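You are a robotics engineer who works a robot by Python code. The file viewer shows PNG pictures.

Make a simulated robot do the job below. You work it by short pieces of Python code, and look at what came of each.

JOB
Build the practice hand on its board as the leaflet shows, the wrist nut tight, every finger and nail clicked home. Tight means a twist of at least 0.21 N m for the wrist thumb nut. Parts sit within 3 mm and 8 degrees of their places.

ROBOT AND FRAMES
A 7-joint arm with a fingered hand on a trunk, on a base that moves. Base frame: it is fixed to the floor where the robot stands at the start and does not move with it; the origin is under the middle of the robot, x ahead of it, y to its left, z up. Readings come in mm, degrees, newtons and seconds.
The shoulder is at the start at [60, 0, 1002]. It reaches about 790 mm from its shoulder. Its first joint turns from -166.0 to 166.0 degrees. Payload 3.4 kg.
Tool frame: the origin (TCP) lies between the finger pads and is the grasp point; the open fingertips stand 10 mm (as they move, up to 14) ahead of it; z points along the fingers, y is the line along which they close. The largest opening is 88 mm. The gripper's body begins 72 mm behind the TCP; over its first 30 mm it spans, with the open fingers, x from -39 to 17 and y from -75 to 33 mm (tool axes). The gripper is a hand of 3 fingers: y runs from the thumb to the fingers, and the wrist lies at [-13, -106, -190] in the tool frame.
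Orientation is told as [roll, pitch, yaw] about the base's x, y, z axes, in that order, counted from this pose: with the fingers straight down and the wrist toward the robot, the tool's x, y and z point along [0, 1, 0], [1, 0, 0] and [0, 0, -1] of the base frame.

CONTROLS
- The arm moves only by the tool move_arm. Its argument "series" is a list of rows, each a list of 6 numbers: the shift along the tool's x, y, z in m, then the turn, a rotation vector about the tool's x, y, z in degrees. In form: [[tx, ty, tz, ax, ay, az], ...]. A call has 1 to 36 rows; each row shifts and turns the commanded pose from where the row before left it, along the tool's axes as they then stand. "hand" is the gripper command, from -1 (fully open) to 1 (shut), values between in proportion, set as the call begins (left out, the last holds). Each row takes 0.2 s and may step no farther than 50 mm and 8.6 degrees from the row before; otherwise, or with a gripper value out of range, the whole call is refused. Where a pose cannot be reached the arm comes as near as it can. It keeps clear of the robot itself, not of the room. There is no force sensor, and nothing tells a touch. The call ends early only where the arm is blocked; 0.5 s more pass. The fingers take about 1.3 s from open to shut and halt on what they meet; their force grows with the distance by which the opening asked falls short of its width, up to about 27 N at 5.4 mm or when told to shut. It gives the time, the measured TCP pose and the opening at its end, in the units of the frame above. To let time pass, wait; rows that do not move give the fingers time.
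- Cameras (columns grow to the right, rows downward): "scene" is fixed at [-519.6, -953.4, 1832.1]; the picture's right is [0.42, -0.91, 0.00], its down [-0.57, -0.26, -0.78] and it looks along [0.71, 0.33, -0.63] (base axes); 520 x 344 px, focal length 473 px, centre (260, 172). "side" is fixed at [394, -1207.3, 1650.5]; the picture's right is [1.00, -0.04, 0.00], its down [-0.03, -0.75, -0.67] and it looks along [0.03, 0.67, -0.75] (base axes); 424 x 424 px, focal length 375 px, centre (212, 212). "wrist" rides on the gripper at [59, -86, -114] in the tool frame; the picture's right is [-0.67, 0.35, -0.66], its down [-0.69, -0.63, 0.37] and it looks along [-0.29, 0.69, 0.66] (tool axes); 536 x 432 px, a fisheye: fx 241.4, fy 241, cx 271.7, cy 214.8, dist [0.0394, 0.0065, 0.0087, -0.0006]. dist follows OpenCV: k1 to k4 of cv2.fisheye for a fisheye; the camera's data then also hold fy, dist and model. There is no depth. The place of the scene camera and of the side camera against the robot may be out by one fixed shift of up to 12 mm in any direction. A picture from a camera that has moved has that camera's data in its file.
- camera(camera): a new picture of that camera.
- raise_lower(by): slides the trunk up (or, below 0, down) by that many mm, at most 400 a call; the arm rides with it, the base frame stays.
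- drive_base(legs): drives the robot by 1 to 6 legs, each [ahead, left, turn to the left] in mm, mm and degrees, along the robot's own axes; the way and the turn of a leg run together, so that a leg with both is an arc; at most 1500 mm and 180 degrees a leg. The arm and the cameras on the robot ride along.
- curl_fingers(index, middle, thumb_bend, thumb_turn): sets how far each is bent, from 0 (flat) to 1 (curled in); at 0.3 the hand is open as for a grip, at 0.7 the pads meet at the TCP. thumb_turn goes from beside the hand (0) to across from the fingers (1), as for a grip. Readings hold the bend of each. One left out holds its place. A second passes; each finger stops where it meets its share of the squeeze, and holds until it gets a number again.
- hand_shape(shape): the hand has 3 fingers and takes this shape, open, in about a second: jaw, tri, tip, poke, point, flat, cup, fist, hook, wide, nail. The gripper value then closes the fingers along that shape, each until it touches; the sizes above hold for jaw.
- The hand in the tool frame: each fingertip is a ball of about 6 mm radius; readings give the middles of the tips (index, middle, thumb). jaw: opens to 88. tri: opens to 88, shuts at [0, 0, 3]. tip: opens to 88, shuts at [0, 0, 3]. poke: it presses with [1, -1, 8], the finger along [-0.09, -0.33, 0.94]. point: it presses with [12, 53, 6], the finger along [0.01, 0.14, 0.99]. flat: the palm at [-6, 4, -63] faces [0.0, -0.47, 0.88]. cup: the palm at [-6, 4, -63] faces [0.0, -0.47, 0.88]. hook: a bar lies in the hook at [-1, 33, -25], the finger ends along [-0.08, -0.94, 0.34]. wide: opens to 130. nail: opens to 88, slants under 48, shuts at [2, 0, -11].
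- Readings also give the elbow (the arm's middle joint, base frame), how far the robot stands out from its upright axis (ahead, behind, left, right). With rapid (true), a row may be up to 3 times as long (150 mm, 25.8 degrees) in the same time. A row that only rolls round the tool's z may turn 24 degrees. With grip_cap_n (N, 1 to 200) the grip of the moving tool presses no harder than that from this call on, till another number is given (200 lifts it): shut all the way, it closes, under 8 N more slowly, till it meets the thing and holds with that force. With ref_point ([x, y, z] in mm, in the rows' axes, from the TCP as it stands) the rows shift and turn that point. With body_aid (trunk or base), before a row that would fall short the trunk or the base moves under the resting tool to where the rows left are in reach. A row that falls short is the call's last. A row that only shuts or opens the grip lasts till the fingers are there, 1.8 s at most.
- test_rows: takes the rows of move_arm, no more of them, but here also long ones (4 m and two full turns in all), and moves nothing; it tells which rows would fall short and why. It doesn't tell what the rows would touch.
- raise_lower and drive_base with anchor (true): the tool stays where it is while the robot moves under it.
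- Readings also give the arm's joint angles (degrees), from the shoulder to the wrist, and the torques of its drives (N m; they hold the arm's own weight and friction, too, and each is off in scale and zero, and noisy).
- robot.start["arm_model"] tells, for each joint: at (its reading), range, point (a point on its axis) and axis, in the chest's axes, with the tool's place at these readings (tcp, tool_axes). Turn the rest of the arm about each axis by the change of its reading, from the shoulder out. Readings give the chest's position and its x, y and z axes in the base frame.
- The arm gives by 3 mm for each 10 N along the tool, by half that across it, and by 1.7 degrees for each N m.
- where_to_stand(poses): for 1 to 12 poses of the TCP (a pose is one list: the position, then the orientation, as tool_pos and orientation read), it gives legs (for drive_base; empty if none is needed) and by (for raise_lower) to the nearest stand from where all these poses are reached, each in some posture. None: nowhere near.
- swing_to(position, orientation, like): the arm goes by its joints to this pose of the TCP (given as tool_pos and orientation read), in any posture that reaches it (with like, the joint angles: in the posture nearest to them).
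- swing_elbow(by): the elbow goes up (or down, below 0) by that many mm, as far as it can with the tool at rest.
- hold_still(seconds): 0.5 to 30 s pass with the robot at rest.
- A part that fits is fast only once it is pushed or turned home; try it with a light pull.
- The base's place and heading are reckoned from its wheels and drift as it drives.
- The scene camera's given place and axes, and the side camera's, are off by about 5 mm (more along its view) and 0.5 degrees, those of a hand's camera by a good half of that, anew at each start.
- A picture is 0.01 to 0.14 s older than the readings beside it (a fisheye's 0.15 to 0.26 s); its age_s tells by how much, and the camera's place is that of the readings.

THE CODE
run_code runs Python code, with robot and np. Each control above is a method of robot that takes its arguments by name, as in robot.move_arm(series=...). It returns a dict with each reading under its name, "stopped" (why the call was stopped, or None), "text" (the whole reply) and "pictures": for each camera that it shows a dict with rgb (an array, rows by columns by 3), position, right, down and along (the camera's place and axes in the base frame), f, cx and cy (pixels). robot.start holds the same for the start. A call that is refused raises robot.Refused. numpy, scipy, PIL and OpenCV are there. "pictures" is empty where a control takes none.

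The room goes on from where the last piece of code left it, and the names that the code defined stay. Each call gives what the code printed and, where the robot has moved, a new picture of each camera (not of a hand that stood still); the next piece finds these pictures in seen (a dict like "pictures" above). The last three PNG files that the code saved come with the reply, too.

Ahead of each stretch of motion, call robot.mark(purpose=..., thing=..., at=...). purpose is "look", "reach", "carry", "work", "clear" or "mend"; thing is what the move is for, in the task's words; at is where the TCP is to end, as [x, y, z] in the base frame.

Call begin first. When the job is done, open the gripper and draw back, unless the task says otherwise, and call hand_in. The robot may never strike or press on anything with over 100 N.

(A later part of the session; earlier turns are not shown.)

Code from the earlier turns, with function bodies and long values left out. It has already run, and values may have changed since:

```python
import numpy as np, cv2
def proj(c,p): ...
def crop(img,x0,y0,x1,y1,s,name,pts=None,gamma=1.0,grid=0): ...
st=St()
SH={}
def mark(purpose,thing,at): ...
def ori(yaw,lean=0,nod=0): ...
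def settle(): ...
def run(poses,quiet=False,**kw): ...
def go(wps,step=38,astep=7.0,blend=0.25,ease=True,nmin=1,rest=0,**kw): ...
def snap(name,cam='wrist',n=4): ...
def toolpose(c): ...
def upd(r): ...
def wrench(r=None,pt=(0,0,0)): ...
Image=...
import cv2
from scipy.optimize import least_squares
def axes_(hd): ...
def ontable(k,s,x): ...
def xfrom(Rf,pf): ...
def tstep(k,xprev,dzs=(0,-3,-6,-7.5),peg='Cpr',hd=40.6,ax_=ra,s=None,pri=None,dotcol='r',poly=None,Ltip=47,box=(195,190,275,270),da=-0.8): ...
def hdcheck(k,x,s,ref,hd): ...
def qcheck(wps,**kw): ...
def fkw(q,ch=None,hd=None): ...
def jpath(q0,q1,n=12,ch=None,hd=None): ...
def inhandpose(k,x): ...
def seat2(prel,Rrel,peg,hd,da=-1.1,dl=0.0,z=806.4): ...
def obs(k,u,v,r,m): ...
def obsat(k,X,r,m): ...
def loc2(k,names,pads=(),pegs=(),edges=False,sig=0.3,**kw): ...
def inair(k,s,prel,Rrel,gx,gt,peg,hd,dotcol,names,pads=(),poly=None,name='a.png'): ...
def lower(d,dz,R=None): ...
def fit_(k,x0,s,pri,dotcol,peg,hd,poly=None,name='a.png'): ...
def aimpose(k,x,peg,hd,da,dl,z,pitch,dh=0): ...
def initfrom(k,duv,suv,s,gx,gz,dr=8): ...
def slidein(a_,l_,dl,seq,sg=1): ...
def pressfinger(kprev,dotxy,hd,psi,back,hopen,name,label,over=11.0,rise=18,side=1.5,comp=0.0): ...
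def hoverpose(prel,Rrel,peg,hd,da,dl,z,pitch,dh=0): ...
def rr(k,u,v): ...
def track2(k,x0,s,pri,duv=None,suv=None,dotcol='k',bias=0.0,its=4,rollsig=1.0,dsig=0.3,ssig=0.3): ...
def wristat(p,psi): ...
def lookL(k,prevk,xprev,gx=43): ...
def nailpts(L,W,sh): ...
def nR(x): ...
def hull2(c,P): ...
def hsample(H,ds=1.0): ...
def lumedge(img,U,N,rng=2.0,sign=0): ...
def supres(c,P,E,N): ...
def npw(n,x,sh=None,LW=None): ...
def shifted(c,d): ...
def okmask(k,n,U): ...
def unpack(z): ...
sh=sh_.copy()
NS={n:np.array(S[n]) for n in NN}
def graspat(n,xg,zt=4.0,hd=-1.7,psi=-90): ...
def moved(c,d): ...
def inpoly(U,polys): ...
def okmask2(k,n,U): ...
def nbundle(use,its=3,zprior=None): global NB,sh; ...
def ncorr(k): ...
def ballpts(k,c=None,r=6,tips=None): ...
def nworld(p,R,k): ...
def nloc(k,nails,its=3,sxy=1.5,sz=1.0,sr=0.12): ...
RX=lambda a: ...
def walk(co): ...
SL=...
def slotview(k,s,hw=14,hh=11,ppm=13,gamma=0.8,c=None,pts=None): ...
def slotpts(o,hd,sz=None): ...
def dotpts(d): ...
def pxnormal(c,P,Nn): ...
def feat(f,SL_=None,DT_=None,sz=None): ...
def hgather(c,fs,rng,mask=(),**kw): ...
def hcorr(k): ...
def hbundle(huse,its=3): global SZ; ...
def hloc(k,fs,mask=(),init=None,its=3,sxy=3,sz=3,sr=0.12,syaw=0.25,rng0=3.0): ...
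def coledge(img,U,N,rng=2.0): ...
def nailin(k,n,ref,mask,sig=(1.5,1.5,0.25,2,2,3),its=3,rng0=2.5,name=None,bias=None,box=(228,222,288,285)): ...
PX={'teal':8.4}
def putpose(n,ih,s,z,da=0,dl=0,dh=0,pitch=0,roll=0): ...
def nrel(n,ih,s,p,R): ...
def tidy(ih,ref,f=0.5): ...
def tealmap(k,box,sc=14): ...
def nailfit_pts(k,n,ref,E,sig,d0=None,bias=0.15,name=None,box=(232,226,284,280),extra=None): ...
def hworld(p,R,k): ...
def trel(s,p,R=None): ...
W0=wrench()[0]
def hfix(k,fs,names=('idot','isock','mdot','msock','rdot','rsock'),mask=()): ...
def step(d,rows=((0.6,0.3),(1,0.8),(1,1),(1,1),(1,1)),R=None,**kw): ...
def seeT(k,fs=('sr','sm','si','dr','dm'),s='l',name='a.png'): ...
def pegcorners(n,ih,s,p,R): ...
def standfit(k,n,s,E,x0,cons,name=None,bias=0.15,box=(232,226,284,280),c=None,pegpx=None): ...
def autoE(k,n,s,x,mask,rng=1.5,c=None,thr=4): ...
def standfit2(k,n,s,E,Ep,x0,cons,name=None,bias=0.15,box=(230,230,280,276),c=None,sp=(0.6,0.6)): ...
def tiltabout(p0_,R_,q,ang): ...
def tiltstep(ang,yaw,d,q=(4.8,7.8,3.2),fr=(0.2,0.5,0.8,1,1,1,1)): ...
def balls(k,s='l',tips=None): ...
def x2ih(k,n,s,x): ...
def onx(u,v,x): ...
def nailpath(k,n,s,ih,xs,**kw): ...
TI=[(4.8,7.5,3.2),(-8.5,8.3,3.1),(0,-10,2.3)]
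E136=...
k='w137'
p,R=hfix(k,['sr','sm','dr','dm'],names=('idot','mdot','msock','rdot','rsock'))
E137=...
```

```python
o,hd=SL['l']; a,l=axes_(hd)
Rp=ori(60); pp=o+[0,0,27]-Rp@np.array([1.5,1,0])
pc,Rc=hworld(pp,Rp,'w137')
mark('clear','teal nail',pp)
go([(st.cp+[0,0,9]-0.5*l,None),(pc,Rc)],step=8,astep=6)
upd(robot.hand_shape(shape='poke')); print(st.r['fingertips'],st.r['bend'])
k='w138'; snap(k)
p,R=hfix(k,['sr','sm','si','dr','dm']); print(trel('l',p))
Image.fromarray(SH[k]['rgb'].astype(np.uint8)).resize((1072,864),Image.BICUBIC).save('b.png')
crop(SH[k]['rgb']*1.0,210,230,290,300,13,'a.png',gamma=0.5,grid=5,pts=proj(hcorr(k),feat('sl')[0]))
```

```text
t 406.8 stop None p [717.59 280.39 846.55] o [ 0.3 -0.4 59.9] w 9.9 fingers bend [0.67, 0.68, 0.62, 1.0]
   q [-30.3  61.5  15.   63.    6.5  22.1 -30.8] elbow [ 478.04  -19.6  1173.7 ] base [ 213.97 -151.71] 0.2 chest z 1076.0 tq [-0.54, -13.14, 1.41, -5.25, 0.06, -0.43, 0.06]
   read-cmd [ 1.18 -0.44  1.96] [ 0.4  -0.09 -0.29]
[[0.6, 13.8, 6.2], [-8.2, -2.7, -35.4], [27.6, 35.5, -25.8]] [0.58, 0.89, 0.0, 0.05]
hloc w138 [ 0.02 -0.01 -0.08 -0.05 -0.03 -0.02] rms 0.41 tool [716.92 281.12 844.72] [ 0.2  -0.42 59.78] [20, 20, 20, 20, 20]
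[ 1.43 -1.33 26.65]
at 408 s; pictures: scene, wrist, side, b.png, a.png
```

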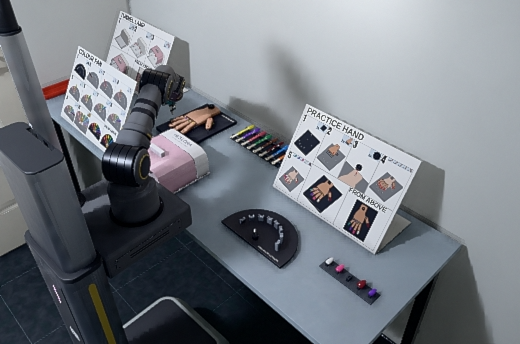

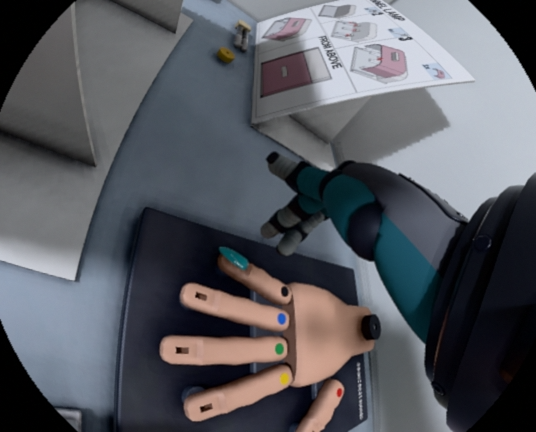

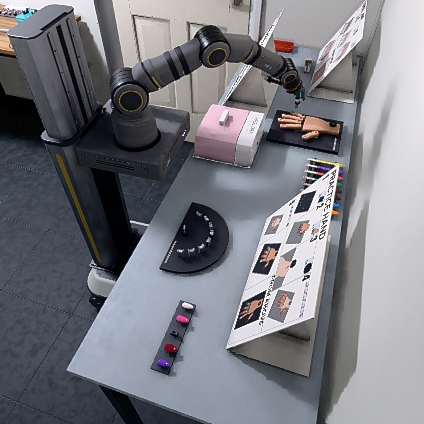

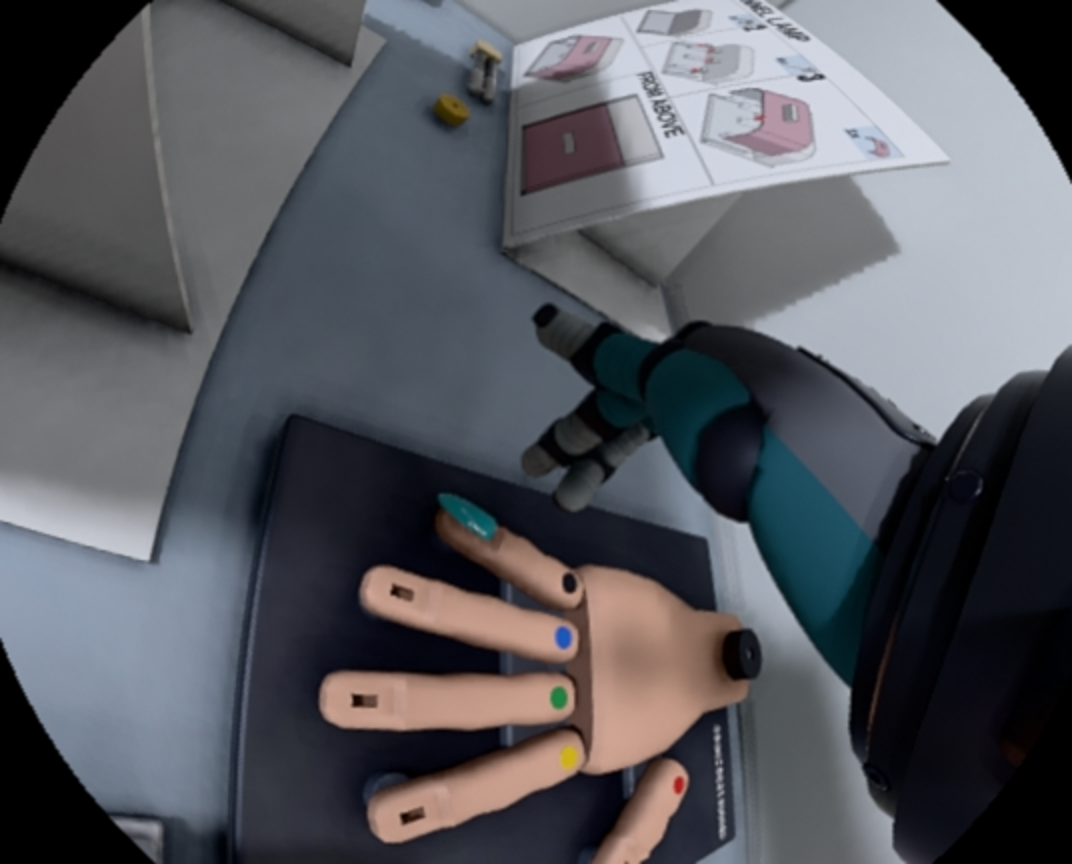

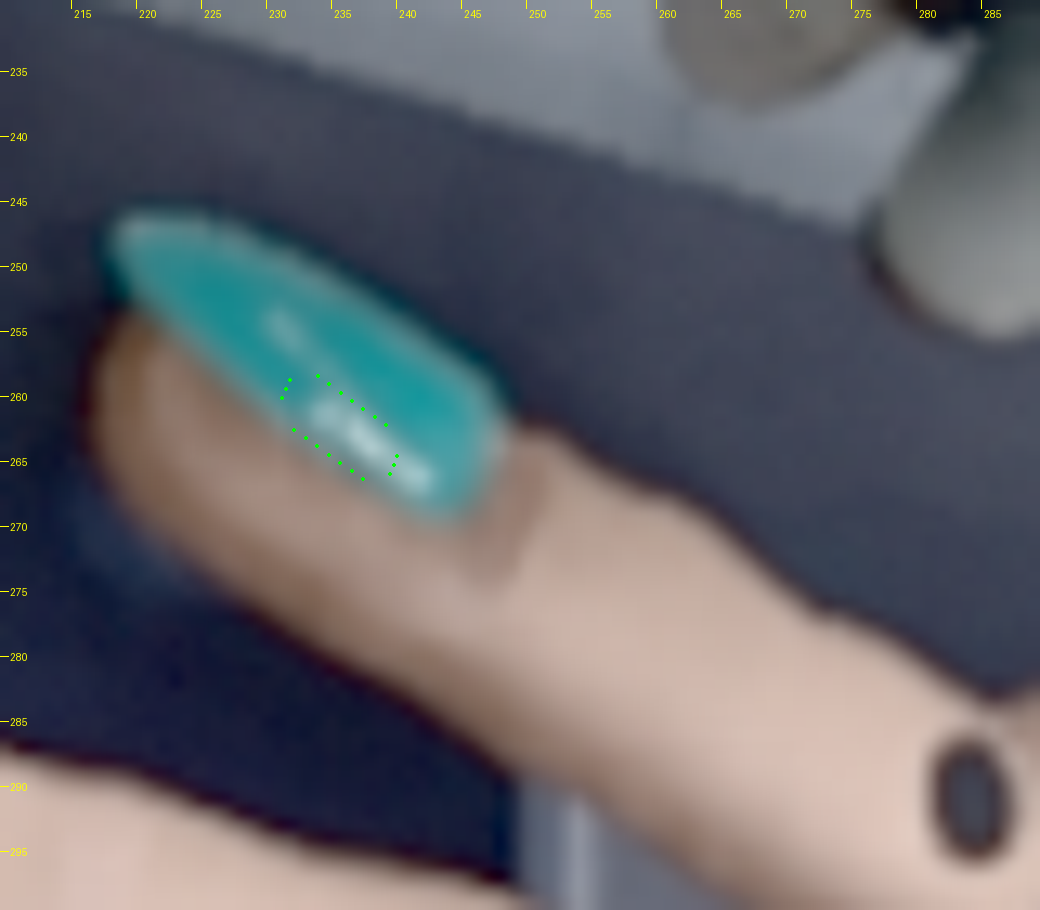

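```python
def multifit(n,s,views,x0,name=None,sc_prior=0.015,box=None,pri=None,rng=1.5):
    """views: {k:(E or None, mask)}; x: axial, lateral, height, yaw, pitch, roll, scale"""
    o,hd=SL[s]; a,l=axes_(hd); B=nailpts(*NS[n],sh); x=np.r_[x0,0.99]; C={k:hcorr(k) for k in views}; an=np.linspace(0,2*np.pi,180,endpoint=False); Nn=np.c_[np.cos(an),np.sin(an)]
    def W(x):
        Rn=nR([0,0,0,hd+180+x[3],x[4],x[5]]); return (B*x[6]-[PX[n],0,0])@Rn.T+o+x[0]*a+x[1]*l+[0,0,x[2]]
    for it in range(3):
        D={}
        for k,(E,mask) in views.items():
            if E is None:
                U,N=hsample(hull2(C[k],W(x)),1.3); m=~inpoly(U,mask); E,g,off=coledge(C[k]['rgb'],U[m],N[m],rng*(1.6 if it==0 else 1)); E=E[g>7]
            D[k]=np.array(E,float)
        def f(x):
            P=W(x); r=[(((D[k]@Nn.T)-(np.asarray(proj(C[k],P))@Nn.T).max(0)).max(1)-0.15)/0.35 for k in D]
            return np.concatenate(r+[[(x[6]-0.99)/sc_prior],x[3:6]/[10,10,20]]+([pri(x)] if pri else []))
        sol=least_squares(f,x,loss='soft_l1',f_scale=1.5); x=sol.x
    print(n,np.round(x,2),'sd',np.round(np.sqrt(np.diag(np.linalg.inv(sol.jac.T@sol.jac))),2),'rms',round(np.sqrt(np.mean(sol.fun**2)),2))
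    if name:
        k=list(views)[-1]; U=hsample(hull2(C[k],W(x)),1.0)[0]; lo=U.min(0).astype(int)-10; hi=U.max(0).astype(int)+10; sc=int(900/max(hi-lo))
        im=cv2.resize((255*(C[k]['rgb'][lo[1]:hi[1],lo[0]:hi[0]]/255.)**0.6).astype(np.uint8),None,fx=sc,fy=sc,interpolation=cv2.INTER_CUBIC)
        t=lambda p:(int(round((p[0]-lo[0]+0.5)*sc)),int(round((p[1]-lo[1]+0.5)*sc)))
        for p in U: cv2.circle(im,t(p),1,(0,255,0),-1)
        for p in D[k]: cv2.circle(im,t(p),2,(255,0,0),-1)
        Image.fromarray(im).save(name)
    return x
x138=multifit('teal','l',{'w137':(E137,[]),'w138':(None,[])},[0.9,0.7,2.9,0,-3,12],name='a.png')
```

```text
teal [ 0.97  1.26  2.76  1.9  -4.73 22.46  0.98] sd [0.23 0.24 0.32 1.38 1.78 1.15 0.01] rms 1.3
at 408 s; pictures: a.png
```

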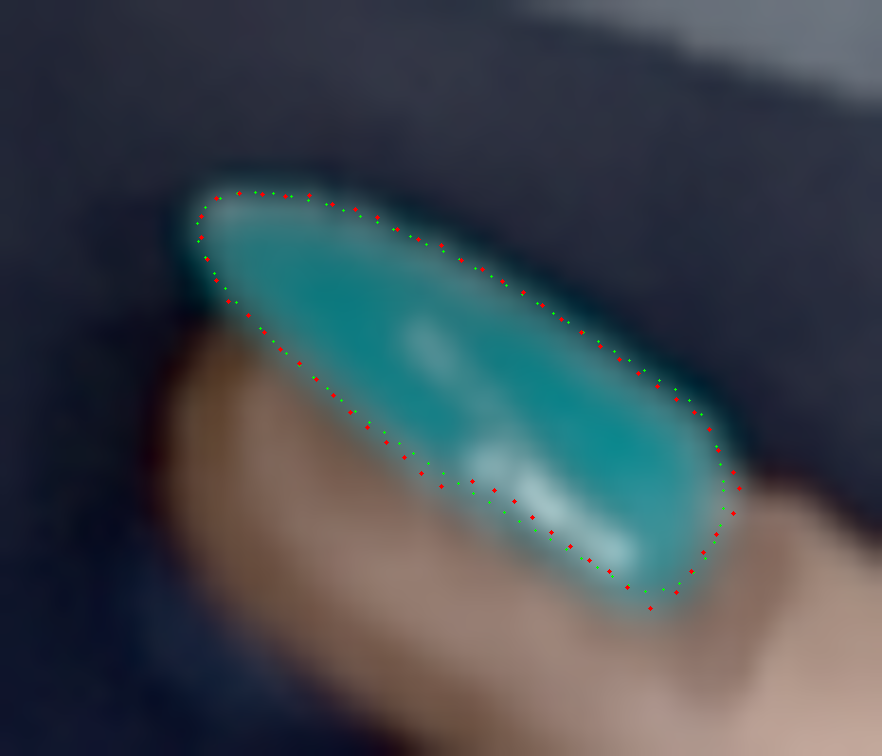

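```python
x138=multifit('teal','l',{'w137':(E137,[]),'w138':(None,[[(232.5,262),(235,259),(244,266),(243,270),(240,270)]])},[0.9,0.7,2.9,0,-3,12],name='a.png')
x_=multifit('teal','l',{'w138':(None,[[(232.5,262),(235,259),(244,266),(243,270),(240,270)]])},[0.9,0.7,2.9,0,-3,12],pri=lambda x:[(x[2]-2.8)/0.3])
```

```text
teal [ 0.86  0.78  3.07 -1.52 -6.96 18.65  0.97] sd [0.22 0.22 0.3  1.44 1.76 1.35 0.01] rms 1.17
teal [ 1.1   1.03  2.77  1.17 -4.02 22.52  0.98] sd [0.2  0.2  0.3  2.33 3.29 1.61 0.01] rms 0.8
at 408 s; pictures: a.png
```

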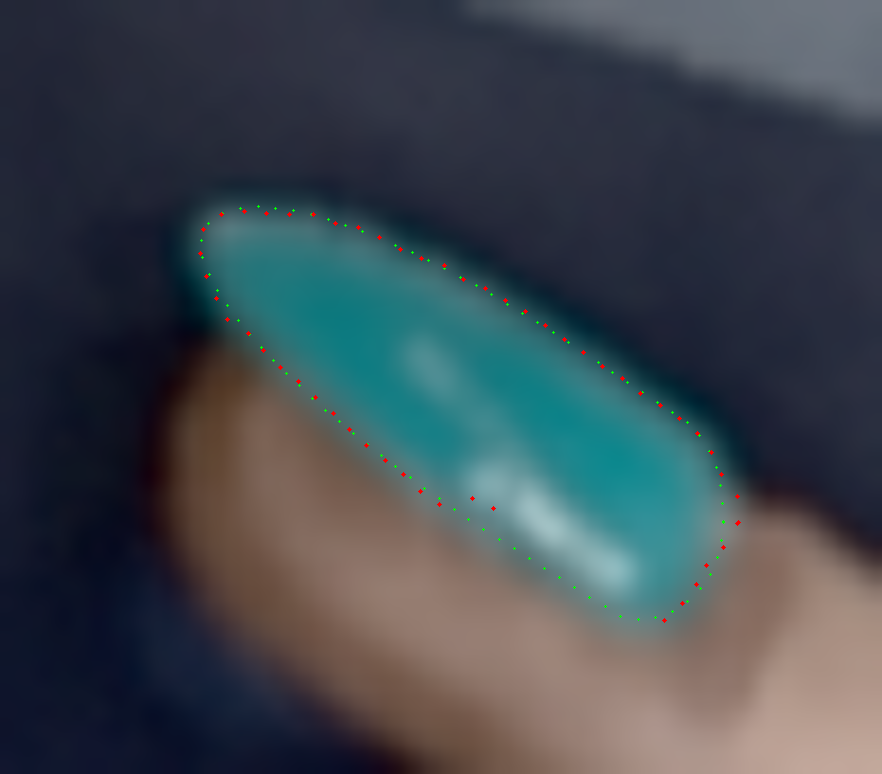

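```python
TIPC=np.array([1.5,1,2.3])
pp=o-0.3*a+0*l+[0,0,15.5]-Rp@TIPC
pc,Rc=hworld(pp,Rp,'w138')
mark('work','teal nail',pp-[0,0,6])
go([(pc,Rc)],step=3,rest=3,grip_cap_n=27)
print(st.r['fingertips'],st.r['bend'],st.r['shape'])
k='w139'; snap(k); W0=wrench()[0]
p,R=hfix(k,['sr','sm','si','dr','dm']); print(trel('l',p),balls(k,tips=[st.r['fingertips'][0]]))
crop(SH[k]['rgb']*1.0,210,200,330,300,9,'a.png',gamma=0.5,grid=10,pts=np.vstack([proj(hcorr(k),feat('sl')[0]),ballpts(k,hcorr(k),tips=[st.r['fingertips'][0]])]))
```

```text
t 410.6 stop None p [715.3  280.84 837.45] o [-0.   0.3 60.4] w 0.1 poke bend [0.59, 0.93, 0.0, 0.09]
   q [-30.9  62.8  14.4  61.8   6.   22.5 -30.7] elbow [ 478.64  -13.14 1168.3 ] base [ 213.97 -151.71] 0.2 chest z 1076.0 tq [-0.13, -13.24, 1.7, -5.08, 0.12, -0.47, 0.03]
   read-cmd [-0.88 -0.3   1.71] [ 0.11 -0.04 -0.01]
[[0.0, 12.8, 5.4], [-7.9, -3.6, -38.7], [27.5, 33.7, -25.1]] [0.59, 0.93, 0.0, 0.09] poke
hloc w139 [ 0.14 -0.05 -0.22 -0.01 -0.04  0.03] rms 0.45 tool [716.46 281.2  836.78] [-0.12  0.31 60.37] [20, 20, 20, 20, 20]
[ 0.98 -1.45 18.71] [[2.2, 11.3, 13.2]]
at 411 s; pictures: scene, wrist, side, a.png
```

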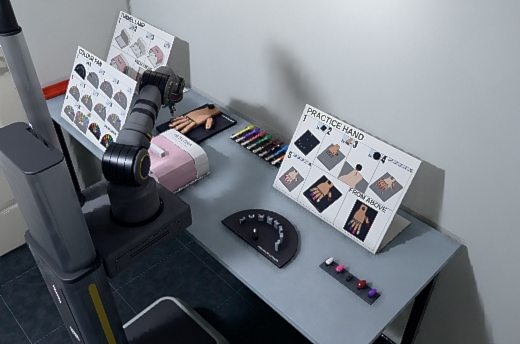

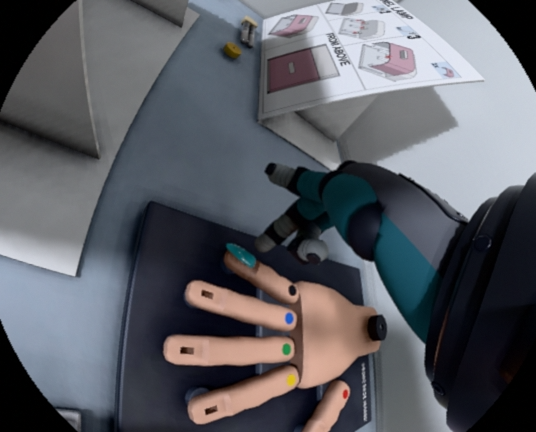

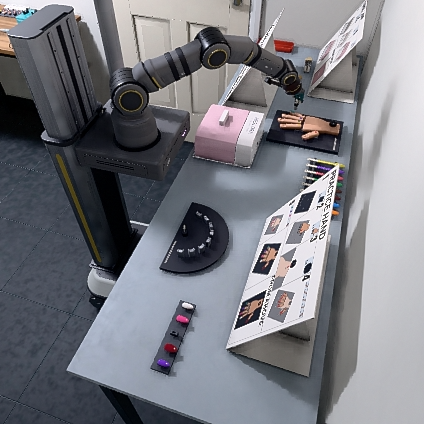

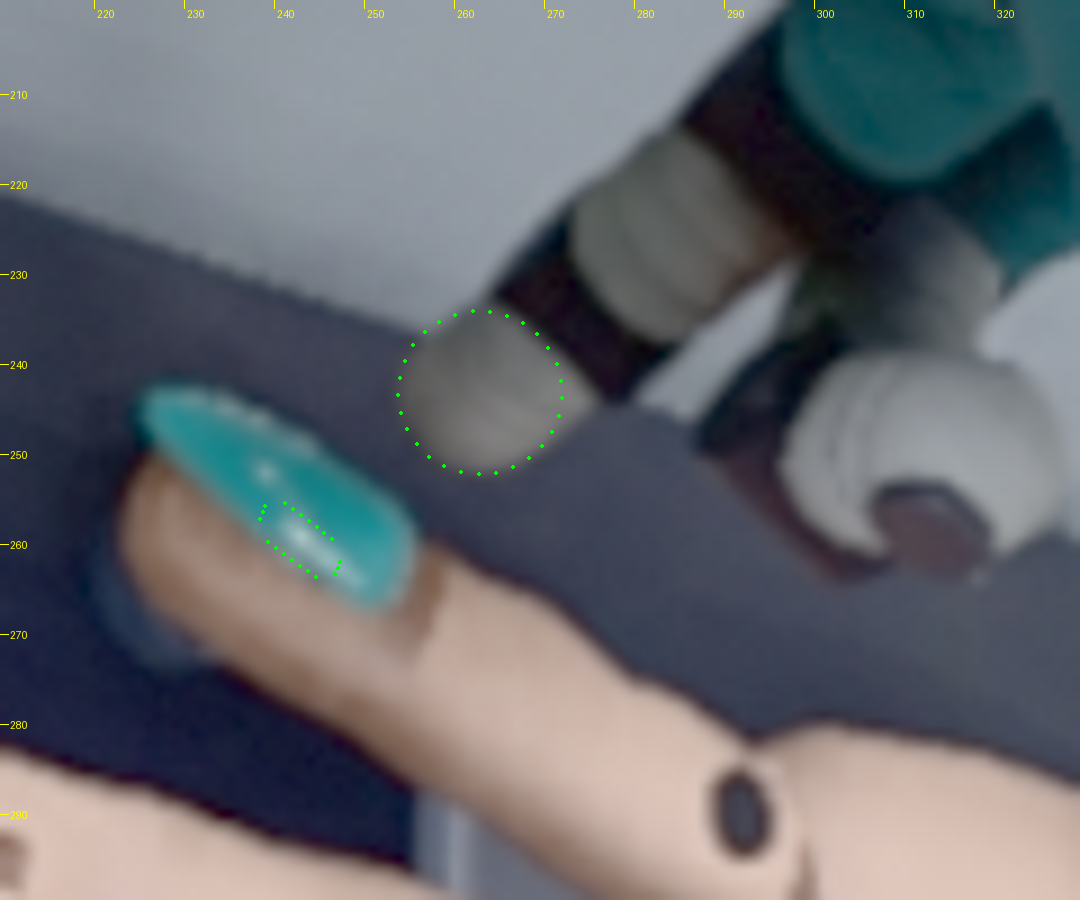

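```python
TIPC=np.array([0.1,12.7,5.3])
def tipto(k,s,da,dl,z,R=None):
    o,hd=SL[s]; a,l=axes_(hd); R=toolpose(hcorr(k))[1] if R is None else R
    return hworld(o+da*a+dl*l+[0,0,z]-R@TIPC,R,k)
pc,Rc=tipto('w139','l',-0.4,0.2,14.3); d=pc-st.cp; print(d)
pa=st.cp.copy(); run([(pa+d*[f,f,0]+[0,0,z],st.cR) for f,z in ((0.15,1.5),(0.5,2.2),(0.85,2),(1,d[2]),(1,d[2]),(1,d[2]))],quiet=True)
k='w140'; snap(k); W0=wrench()[0]; print(st.r['fingertips'])
p,R=hfix(k,['sr','sm','si','dr','dm']); print(trel('l',p),balls(k,tips=[TIPC]))
crop(SH[k]['rgb']*1.0,225,200,325,290,10,'a.png',gamma=0.5,grid=10,pts=np.vstack([proj(hcorr(k),feat('sl')[0]),ballpts(k,hcorr(k),tips=[TIPC])]))
```

```text
[-6.77 -8.98  0.96]
[[0.0, 12.8, 5.4], [-7.9, -3.6, -38.7], [27.8, 34.0, -25.6]]
hloc w140 [ 0.14 -0.01 -0.07  0.06 -0.   -0.01] rms 0.43 tool [708.8  271.99 836.75] [-0.06  0.23 60.38] [20, 20, 20, 20, 20]
[ -2.22 -12.99  18.68] [[-1.1, -0.4, 13.3]]
at 412 s; pictures: scene, wrist, side, a.png
```

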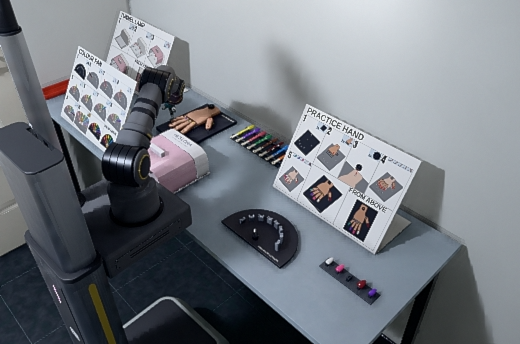

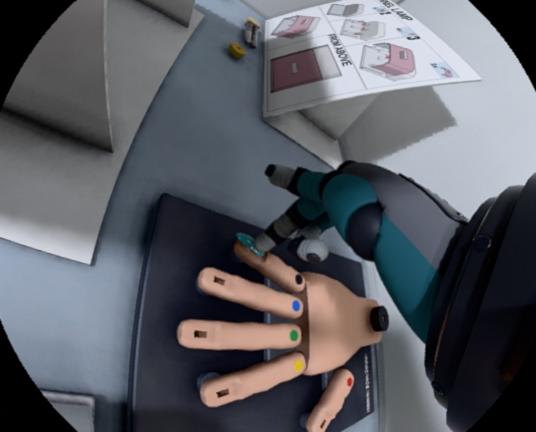

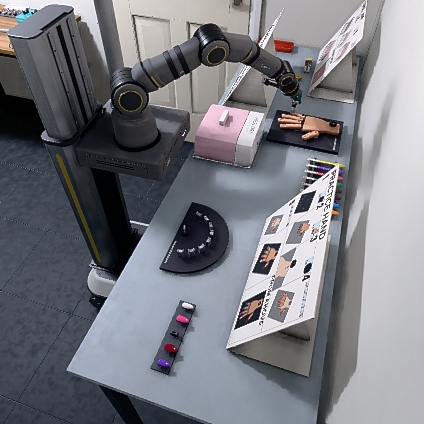

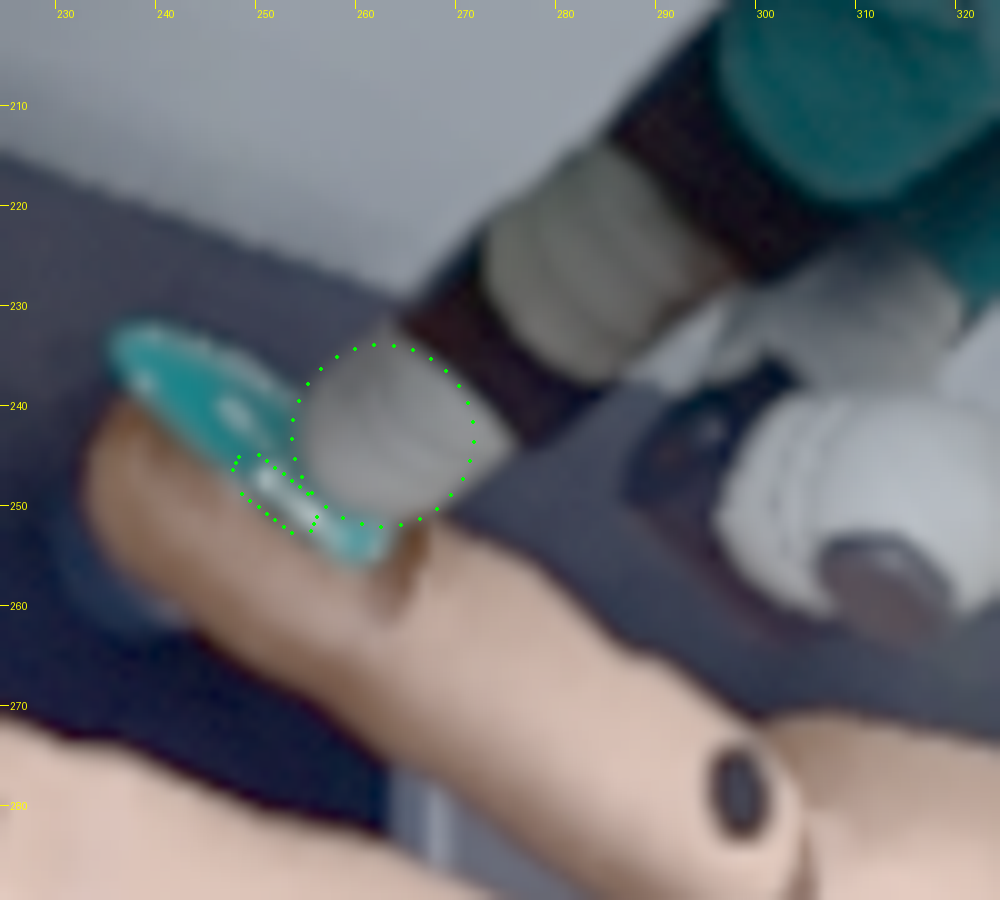

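```python
pa=st.cp.copy(); run([(pa+f*(0.7*a-0.3*l)+[0,0,-z],st.cR) for f,z in ((0.6,0.8),(0.9,1.8),(1,2.8),(1,3.8),(1,5),(1,6.2),(1,6.2),(1,6.2))],quiet=True)
def seeP(k,s,fs,names=('idot','isock','mdot','msock','rdot','rsock'),name='a.png'):
    snap(k); print(st.r['fingertips'][0],'F',np.round(wrench()[0]-W0,1),'read-cmd',np.round(st.p-st.cp,1),'t',st.r['time_s'])
    p,R=hfix(k,fs,names); print(trel(s,p),balls(k,s,tips=[st.r['fingertips'][0]]))
    crop(SH[k]['rgb']*1.0,225,205,305,280,12,name,gamma=0.5,grid=10,pts=np.vstack([proj(hcorr(k),feat('s'+s)[0]),ballpts(k,hcorr(k),tips=[st.r['fingertips'][0]])]))
seeP('w141','l',['sr','sm','si','dr','dm'])
```

```text
[-0.3, 9.6, 5.0] F [4.6 6.6 3. ] read-cmd [-0.2  2.8  2.8] t 414.6
hloc w141 [ 0.11  0.01 -0.09 -0.01  0.03  0.01] rms 0.43 tool [710.73 274.21 832.7 ] [-0.11 -0.04 60.27] [20, 20, 20, 20, 20]
[ -1.37 -10.18  14.64] [[-0.2, -0.6, 9.6]]
at 415 s; pictures: scene, wrist, side, a.png
```

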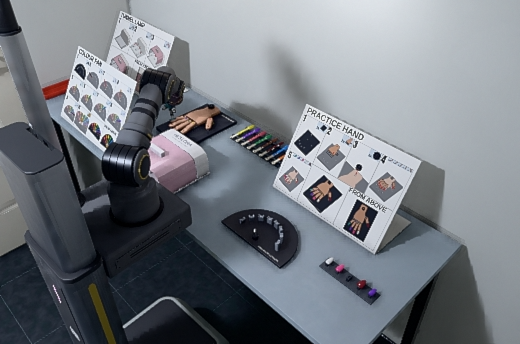

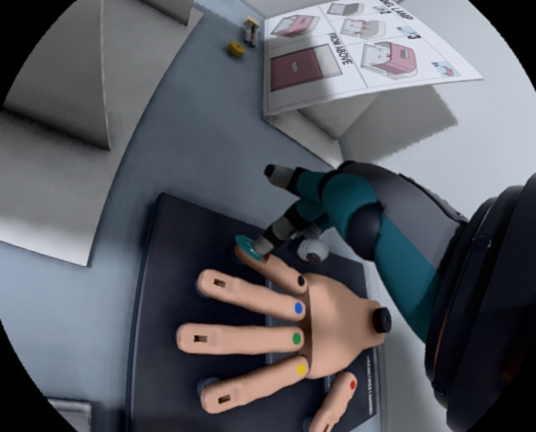

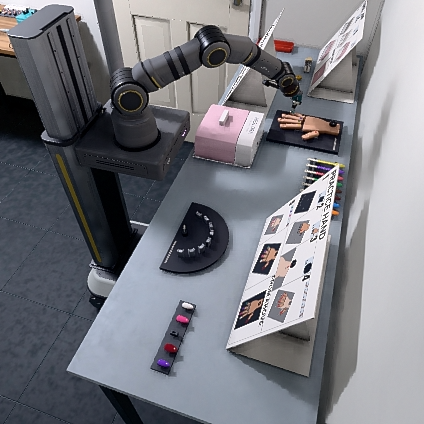

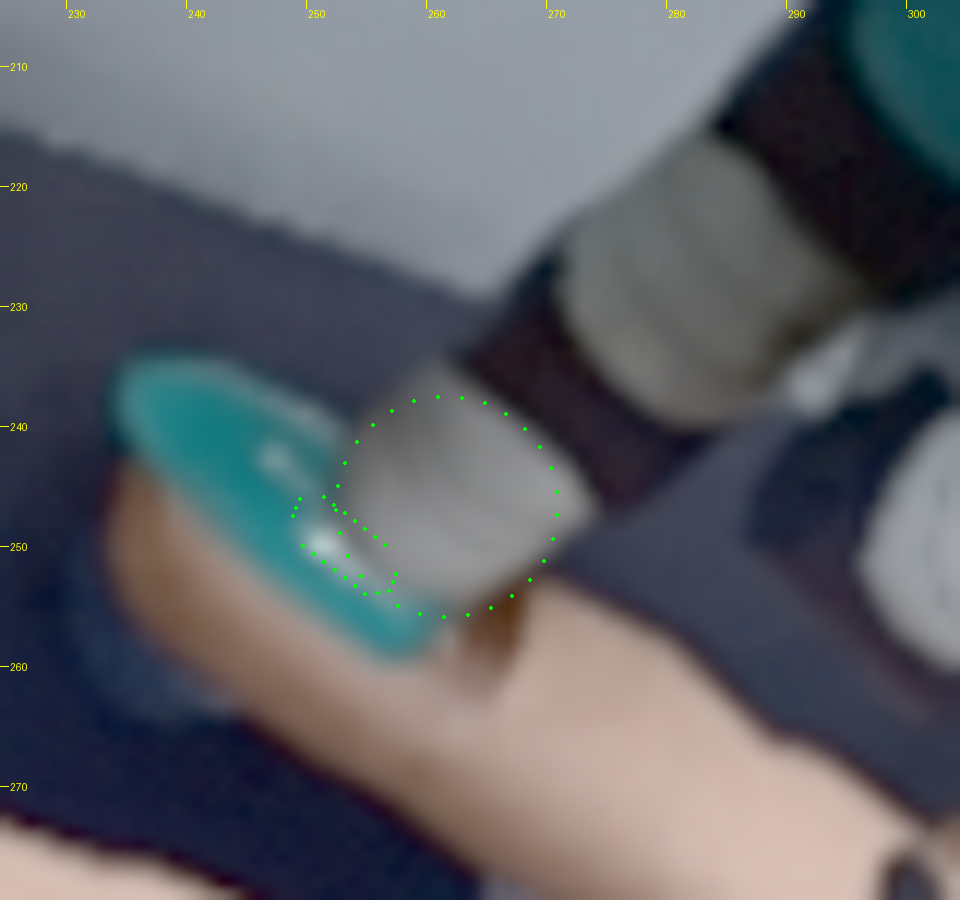

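```python
x_=multifit('teal','l',{'w141':(None,[[(252,243),(256,235),(275,235),(275,256),(260,257),(252,252)]])},[0.9,0,0.7,0,0,0],pri=lambda x:[x[1]/0.2])
pa=st.cp.copy(); run([(pa-0.15*z*l+[0,0,-z],st.cR) for z in (2,4,6,7,7,7)],quiet=True)
seeP('w142','l',['sr','sm','si','dr','dm'])
x_=multifit('teal','l',{'w142':(None,[[(250,243),(254,235),(275,235),(275,259),(258,259),(250,254)]])},[0.9,0,0.7,0,0,0],pri=lambda x:[x[1]/0.2])
```

```text
teal [ 1.39  0.    0.87  1.22 -1.79 -1.2   0.99] sd [0.23 0.2  0.32 2.49 3.29 2.33 0.01] rms 0.54
[1.0, 2.7, 2.4] F [-1.1 -1.3  2.1] read-cmd [-0.8 -1.3  1.8] t 416.4
hloc w142 [ 0.08  0.01 -0.   -0.01 -0.07 -0.01] rms 0.45 tool [709.3  270.48 825.16] [-0.11  0.24 60.36] [20, 20, 20, 20, 20]
[ -1.14 -14.17   7.09] [[-1.9, -11.4, 4.7]]
teal [ 0.87  0.    1.33  4.78  1.75 -0.98  0.99] sd [1.2  0.2  0.43 6.75 6.89 3.39 0.01] rms 0.82
at 416 s; pictures: scene, wrist, side, a.png
```

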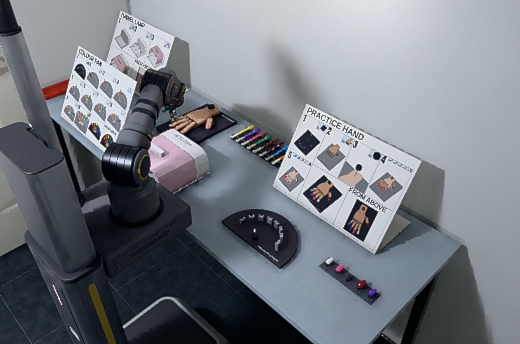

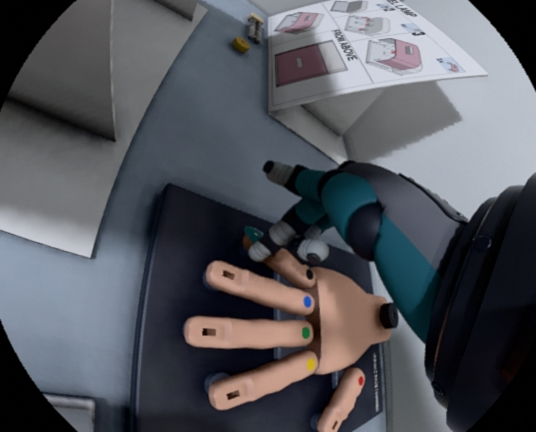

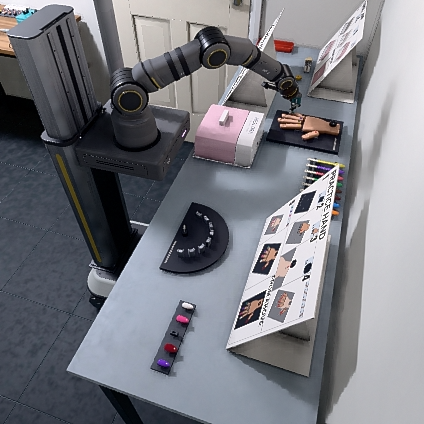

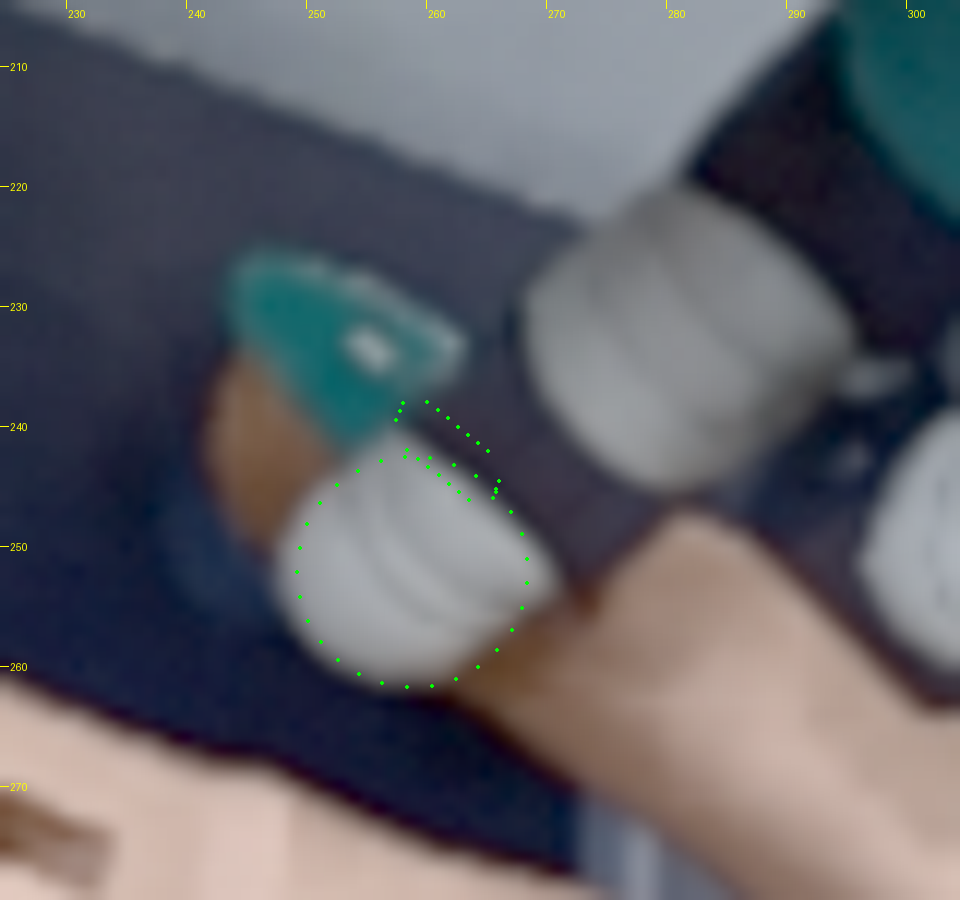

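```python
mark('mend','teal nail',o+[0,0,28])
pa=st.cp.copy(); Rj=ori(65.7)
pc,Rc=hworld(o-2.5*a+0.5*l+[0,0,30],Rj,'w139')
run([(pa+dl*l+[0,0,z],st.cR) for dl,z in ((-2,1.5),(-4,4.5),(-4.5,9),(-3,15))],quiet=True)
go([(pc,Rc)],step=8,quiet=True)
upd(robot.hand_shape(shape='jaw')); print(st.r['fingertips'],st.r['bend'])
k='w143'; snap(k); W0=wrench()[0]
p,R=hfix(k,['sr','sm','si','dr','dm']); print(trel('l',p))
x143=multifit('teal','l',{k:(None,[])},[1.3,0,0.8,0,0,0],pri=lambda x:[x[1]/0.2],name='a.png')
```

```text
[[-0.4, 45.2, 3.3], [-10.6, 46.4, 4.7], [26.4, 37.7, -28.9]] [0.33, 0.33, 0.0, 0.0]
hloc w143 [ 0.03 -0.01 -0.18 -0.01 -0.14  0.01] rms 0.52 tool [714.43 285.05 848.04] [ 0.01  0.09 65.5 ] [20, 20, 20, 20, 20]
[-2.45  1.23 29.97]
teal [ 1.21  0.01  0.92  0.68 -0.47 -0.36  0.99] sd [0.21 0.2  0.35 1.91 2.79 2.07 0.01] rms 1.36
at 420 s; pictures: scene, wrist, side, a.png
```

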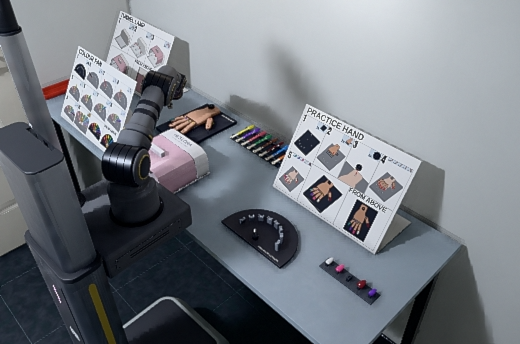

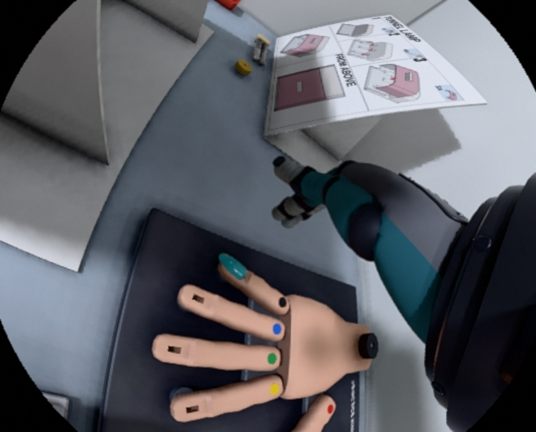

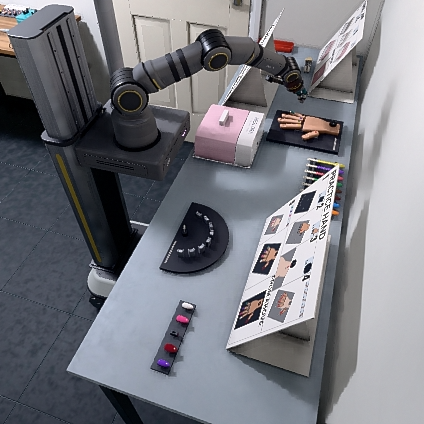

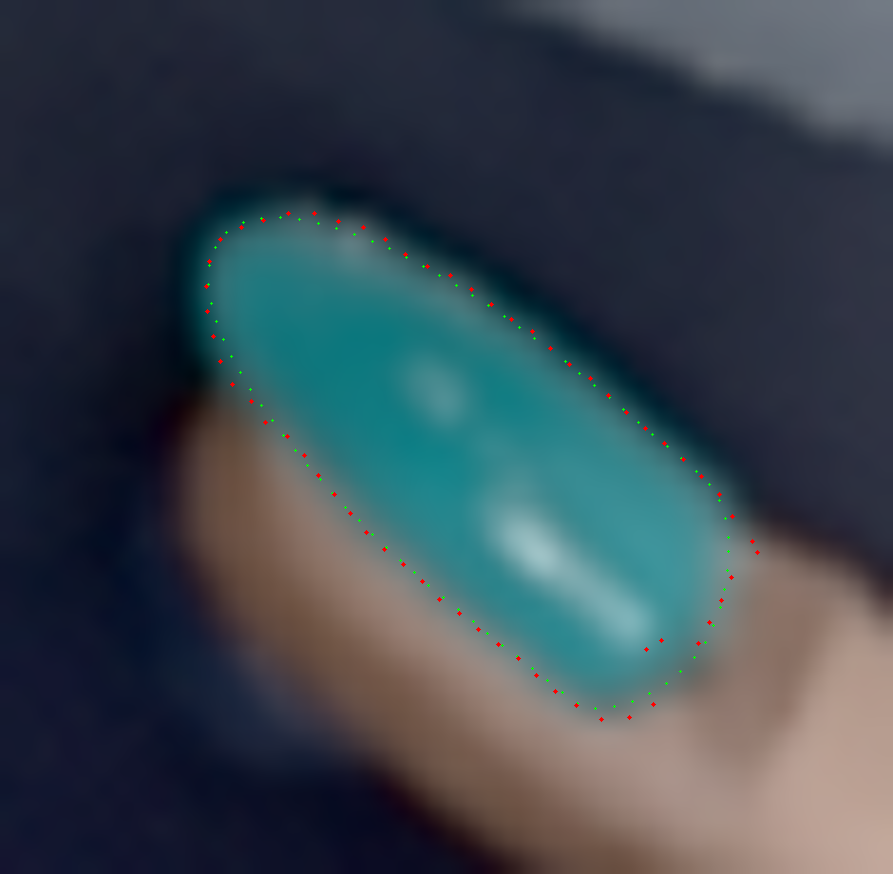

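```python
upd(robot.hold_still(seconds=1.0)); print(st.r['fingertips'],st.r['bend'],st.r['shape'],st.r['width'])
```

```text
[[-1.8, 52.3, 1.0], [-11.1, 50.7, 3.3], [21.7, 39.2, -28.5]] [0.28, 0.29, 0.0, 0.0] jaw 37.6
at 424 s; pictures: scene, wrist, side
```

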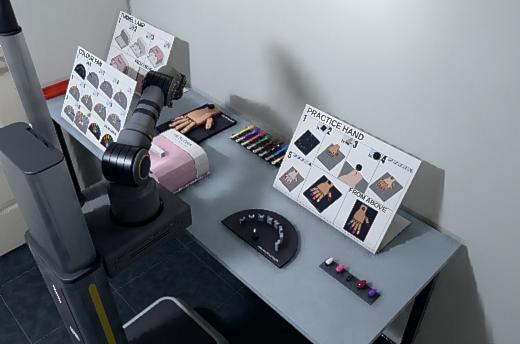

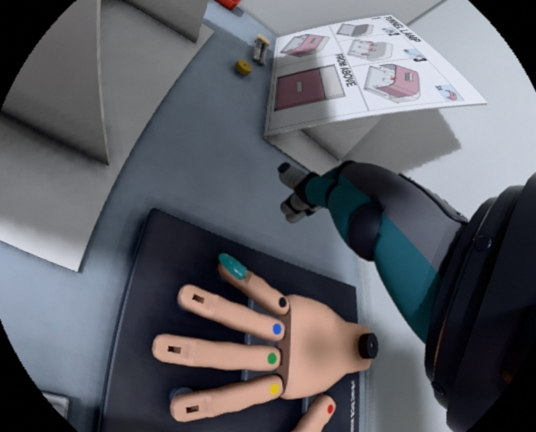

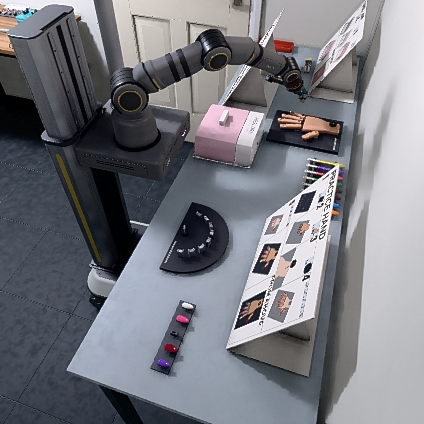

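```python
snap('w144'); print(st.r['text'])
crop(SH['w144']['rgb'],260,140,440,300,6,'a.png',gamma=0.55)
crop(SH['w140']['rgb'],240,140,440,300,6,'b.png',gamma=0.55)
snap('d12','side'); crop(SH['d12']['rgb'],260,50,340,130,12,'c.png',gamma=0.7)
```

```text
time_s: 423.5
tool_pos: [771.8, 30.8, 846.1]
orientation: [0.1, 0.2, 45.8]
width: 37.6
shape: jaw
bend: [0.28, 0.29, 0.0, 0.0]
fingertips: [[-1.8, 52.3, 1.0], [-11.1, 50.7, 3.3], [21.7, 39.2, -28.5]]
joint angles: [-28.4, 63.4, 18.8, 59.6, 5.1, 26.3, -36.5]
joint torques: [-0.28, -13.1, 1.73, -5.09, 0.15, -0.45, 0.05]
elbow: [450.7, -178.7, 1165.4]
trunk travel left (down, up): [-550.0, 40.0]
robot x, y, heading: [151.8, -213.9, -19.1]
stands out: [551.0, 267.0, 488.0, 271.0]
chest position: [149.9, -212.1, 1076.0]
chest axes: [[0.9462, -0.3236, 0.0], [0.3236, 0.9462, -0.0012], [0.0004, 0.0011, 1.0]]
at 426 s; pictures: a.png, b.png, c.png
```

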